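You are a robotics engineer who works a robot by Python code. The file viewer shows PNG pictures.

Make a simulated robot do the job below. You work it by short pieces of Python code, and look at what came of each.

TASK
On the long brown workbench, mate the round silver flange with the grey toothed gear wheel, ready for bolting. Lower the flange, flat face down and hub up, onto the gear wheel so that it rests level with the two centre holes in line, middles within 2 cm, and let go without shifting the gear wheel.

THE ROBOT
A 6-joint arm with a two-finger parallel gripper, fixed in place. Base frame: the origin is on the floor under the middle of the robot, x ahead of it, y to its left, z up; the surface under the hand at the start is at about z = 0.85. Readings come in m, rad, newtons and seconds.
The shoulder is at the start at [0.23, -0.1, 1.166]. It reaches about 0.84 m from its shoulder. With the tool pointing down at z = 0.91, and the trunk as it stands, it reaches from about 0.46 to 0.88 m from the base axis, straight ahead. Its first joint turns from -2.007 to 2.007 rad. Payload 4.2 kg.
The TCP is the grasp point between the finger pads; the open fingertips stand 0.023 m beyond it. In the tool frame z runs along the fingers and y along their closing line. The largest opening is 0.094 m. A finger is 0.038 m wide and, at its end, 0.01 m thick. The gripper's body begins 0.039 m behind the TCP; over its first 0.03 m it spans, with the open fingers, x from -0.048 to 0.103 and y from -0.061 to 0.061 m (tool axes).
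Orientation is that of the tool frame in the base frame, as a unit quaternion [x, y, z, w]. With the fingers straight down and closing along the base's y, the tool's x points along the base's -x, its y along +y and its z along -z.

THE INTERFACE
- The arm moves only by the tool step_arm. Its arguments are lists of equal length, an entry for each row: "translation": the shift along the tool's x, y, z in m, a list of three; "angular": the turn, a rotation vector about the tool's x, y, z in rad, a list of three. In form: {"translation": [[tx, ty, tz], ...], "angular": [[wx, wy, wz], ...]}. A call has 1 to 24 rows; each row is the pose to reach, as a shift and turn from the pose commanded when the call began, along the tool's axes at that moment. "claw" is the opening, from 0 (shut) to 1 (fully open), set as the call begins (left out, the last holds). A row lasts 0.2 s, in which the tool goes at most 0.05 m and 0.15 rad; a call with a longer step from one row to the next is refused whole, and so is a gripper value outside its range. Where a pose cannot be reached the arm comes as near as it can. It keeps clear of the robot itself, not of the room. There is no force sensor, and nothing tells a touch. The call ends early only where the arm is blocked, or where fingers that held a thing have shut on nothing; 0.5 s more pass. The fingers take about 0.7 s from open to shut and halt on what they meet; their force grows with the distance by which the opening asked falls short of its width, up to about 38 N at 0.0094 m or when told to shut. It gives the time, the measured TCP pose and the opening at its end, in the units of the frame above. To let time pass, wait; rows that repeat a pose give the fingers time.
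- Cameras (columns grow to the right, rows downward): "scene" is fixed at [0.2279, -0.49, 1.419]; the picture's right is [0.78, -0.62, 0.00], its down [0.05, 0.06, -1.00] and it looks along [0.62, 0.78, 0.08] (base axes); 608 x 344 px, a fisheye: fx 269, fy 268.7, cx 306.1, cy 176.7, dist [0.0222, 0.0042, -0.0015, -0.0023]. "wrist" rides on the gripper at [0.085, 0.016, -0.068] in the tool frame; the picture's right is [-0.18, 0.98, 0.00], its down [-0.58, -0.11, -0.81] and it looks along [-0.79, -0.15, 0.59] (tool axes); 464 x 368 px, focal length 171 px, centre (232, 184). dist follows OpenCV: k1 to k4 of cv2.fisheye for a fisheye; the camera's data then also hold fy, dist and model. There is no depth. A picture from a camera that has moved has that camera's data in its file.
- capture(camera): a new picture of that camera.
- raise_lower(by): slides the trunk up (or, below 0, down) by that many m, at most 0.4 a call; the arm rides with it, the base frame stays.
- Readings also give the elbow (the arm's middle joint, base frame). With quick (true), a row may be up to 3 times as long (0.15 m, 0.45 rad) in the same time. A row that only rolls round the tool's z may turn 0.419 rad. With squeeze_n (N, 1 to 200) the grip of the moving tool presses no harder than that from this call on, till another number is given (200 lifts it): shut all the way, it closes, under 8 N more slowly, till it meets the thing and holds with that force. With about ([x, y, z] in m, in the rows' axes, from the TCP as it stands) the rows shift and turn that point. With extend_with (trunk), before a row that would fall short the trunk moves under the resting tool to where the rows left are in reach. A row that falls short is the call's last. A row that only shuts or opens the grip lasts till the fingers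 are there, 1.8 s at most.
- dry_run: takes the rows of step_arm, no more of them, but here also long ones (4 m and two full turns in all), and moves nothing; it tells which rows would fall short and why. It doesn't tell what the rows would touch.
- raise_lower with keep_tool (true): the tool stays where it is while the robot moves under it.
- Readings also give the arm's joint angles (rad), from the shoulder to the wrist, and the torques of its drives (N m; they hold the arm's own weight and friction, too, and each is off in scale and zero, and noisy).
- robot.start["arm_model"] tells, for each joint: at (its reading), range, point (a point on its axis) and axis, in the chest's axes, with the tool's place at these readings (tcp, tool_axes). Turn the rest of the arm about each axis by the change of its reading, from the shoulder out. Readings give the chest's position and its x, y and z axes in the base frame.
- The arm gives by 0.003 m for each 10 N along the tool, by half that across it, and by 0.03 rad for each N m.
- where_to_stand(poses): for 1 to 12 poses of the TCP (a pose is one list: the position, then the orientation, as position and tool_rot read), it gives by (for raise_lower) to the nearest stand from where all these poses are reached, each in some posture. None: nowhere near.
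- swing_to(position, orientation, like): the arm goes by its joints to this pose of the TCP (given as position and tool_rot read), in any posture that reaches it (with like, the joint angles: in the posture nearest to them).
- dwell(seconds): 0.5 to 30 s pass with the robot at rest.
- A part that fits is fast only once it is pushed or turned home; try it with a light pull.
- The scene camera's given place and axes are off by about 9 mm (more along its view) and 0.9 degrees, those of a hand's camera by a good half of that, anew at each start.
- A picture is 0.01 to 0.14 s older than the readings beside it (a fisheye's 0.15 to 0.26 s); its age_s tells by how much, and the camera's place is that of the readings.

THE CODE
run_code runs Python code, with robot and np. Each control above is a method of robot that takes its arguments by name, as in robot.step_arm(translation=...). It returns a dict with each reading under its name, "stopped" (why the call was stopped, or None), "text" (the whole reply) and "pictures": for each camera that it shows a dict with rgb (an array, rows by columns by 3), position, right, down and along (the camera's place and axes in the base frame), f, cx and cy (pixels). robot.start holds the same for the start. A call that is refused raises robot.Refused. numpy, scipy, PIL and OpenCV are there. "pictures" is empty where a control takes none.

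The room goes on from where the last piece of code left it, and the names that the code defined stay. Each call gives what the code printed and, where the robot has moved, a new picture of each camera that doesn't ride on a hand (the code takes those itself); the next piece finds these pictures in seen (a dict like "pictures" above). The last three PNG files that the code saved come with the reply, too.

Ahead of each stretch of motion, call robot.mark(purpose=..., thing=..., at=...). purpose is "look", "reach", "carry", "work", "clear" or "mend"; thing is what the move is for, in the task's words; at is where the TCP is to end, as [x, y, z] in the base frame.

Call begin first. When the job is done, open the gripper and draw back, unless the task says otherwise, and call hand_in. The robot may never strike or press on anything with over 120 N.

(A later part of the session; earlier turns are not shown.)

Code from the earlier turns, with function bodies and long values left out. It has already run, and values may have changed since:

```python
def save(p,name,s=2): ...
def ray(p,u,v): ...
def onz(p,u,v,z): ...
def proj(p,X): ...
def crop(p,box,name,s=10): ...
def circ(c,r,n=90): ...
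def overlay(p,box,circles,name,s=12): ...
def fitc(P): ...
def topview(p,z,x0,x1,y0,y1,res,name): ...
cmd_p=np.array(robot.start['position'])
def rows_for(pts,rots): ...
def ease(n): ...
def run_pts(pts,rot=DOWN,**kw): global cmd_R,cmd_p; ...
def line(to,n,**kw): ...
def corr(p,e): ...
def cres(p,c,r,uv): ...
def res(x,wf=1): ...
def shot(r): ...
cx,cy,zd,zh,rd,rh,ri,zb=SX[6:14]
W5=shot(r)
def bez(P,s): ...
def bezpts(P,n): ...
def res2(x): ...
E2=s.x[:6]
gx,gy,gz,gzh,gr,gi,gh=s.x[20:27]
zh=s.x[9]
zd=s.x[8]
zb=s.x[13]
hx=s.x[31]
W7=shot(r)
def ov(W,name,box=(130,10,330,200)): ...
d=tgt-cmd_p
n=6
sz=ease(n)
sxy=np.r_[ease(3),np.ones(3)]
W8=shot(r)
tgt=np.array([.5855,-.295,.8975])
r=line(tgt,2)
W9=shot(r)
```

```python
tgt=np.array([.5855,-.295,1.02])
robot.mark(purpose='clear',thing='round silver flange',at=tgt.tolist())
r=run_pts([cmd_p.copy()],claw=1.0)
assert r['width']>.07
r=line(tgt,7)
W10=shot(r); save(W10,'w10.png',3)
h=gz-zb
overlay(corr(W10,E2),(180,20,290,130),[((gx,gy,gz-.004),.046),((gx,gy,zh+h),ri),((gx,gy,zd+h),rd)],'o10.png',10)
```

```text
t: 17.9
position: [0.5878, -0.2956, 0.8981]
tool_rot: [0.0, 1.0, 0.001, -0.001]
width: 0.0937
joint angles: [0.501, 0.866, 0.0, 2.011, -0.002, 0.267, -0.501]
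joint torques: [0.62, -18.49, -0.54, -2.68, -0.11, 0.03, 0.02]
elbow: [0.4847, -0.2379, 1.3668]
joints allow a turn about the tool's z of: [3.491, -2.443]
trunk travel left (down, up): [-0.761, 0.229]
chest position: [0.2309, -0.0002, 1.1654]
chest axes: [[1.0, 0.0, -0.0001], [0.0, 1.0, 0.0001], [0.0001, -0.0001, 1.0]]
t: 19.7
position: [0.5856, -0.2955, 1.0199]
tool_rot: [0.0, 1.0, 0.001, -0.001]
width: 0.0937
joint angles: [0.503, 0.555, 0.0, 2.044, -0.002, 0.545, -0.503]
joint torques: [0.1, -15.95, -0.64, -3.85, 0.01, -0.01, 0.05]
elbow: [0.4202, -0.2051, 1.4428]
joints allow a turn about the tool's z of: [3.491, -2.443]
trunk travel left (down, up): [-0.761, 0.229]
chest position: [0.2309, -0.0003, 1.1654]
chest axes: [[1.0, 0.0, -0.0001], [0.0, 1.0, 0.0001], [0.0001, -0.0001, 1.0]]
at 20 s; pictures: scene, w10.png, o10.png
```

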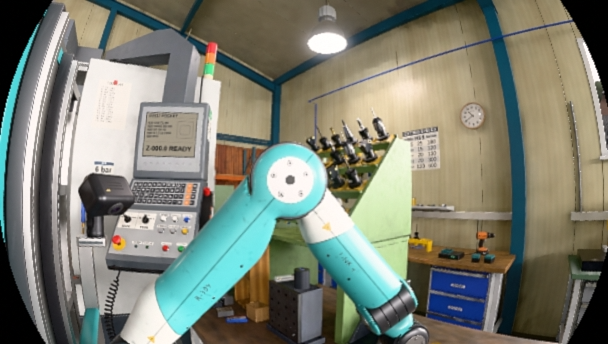

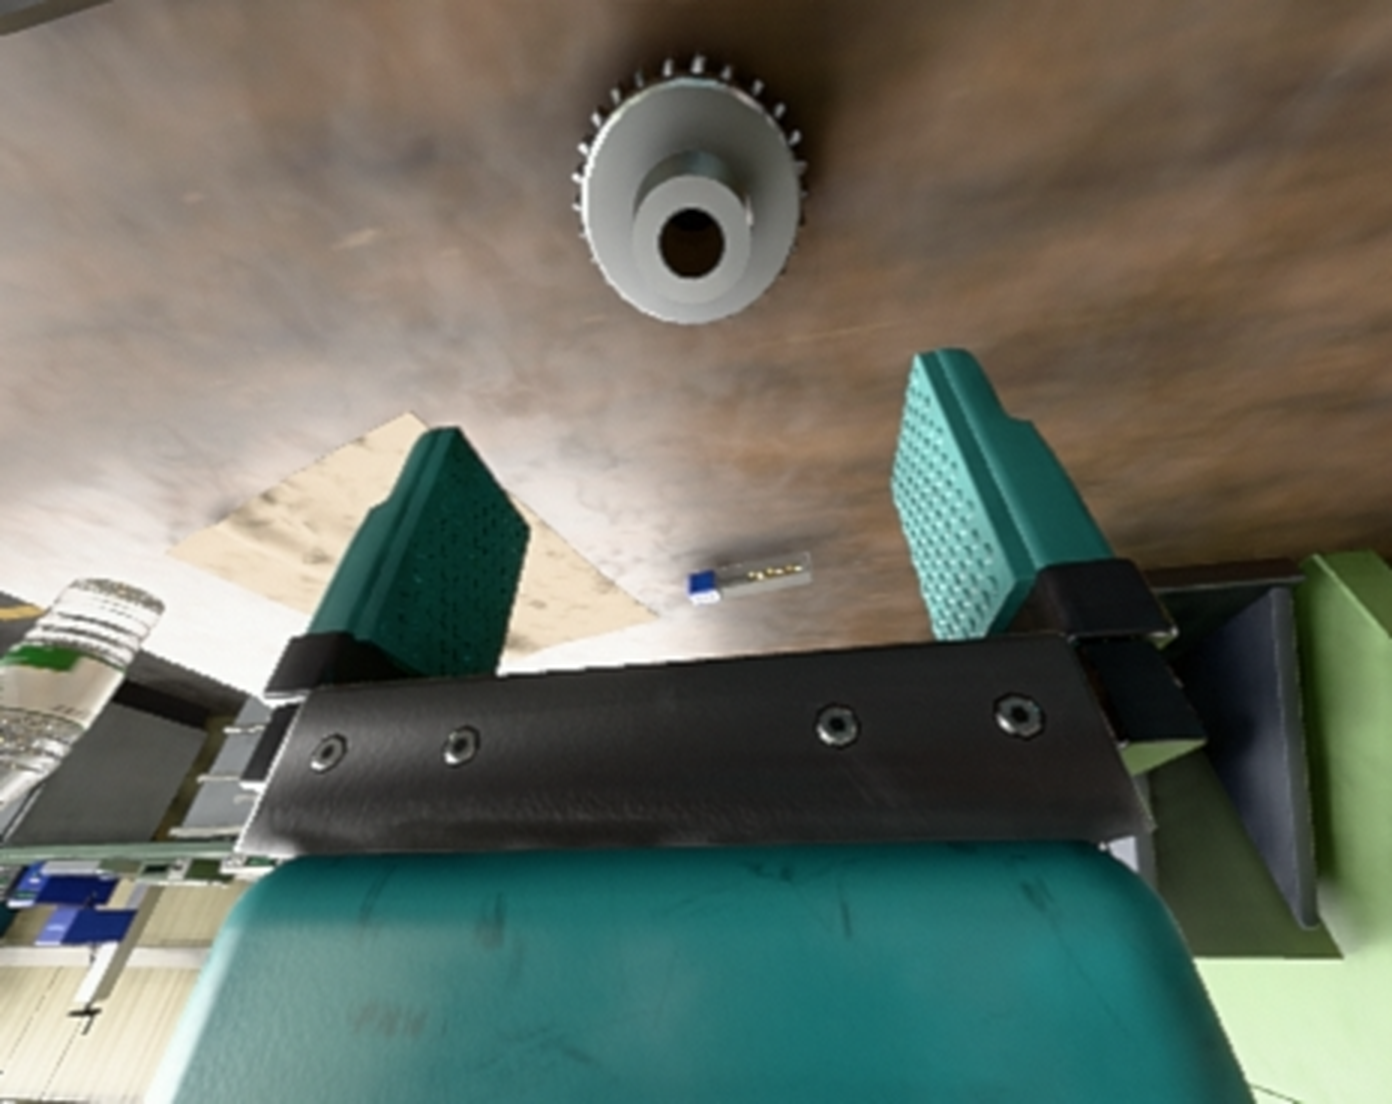

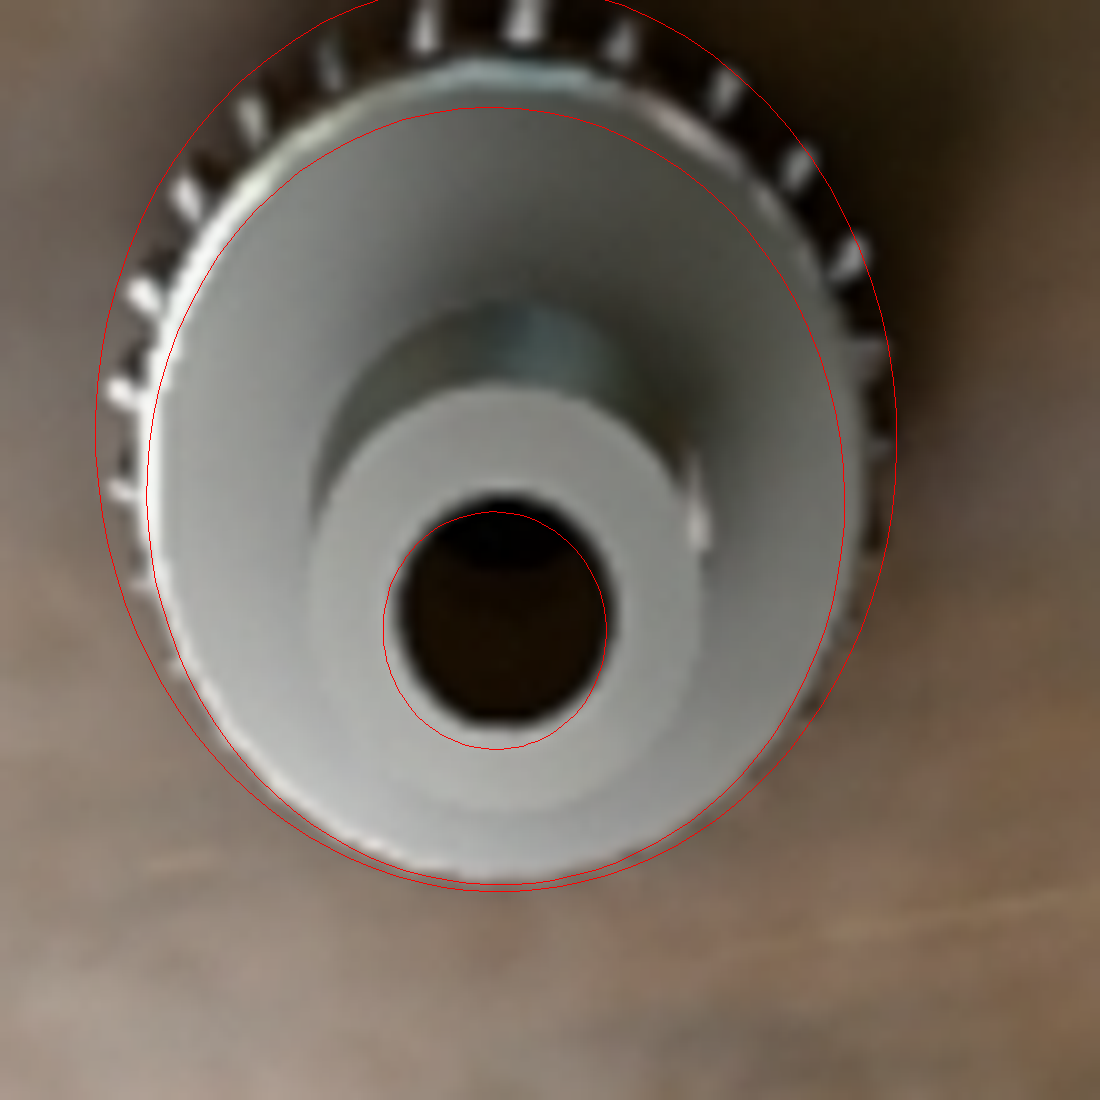

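Request:
hand_in()

```text
Handed in.
```

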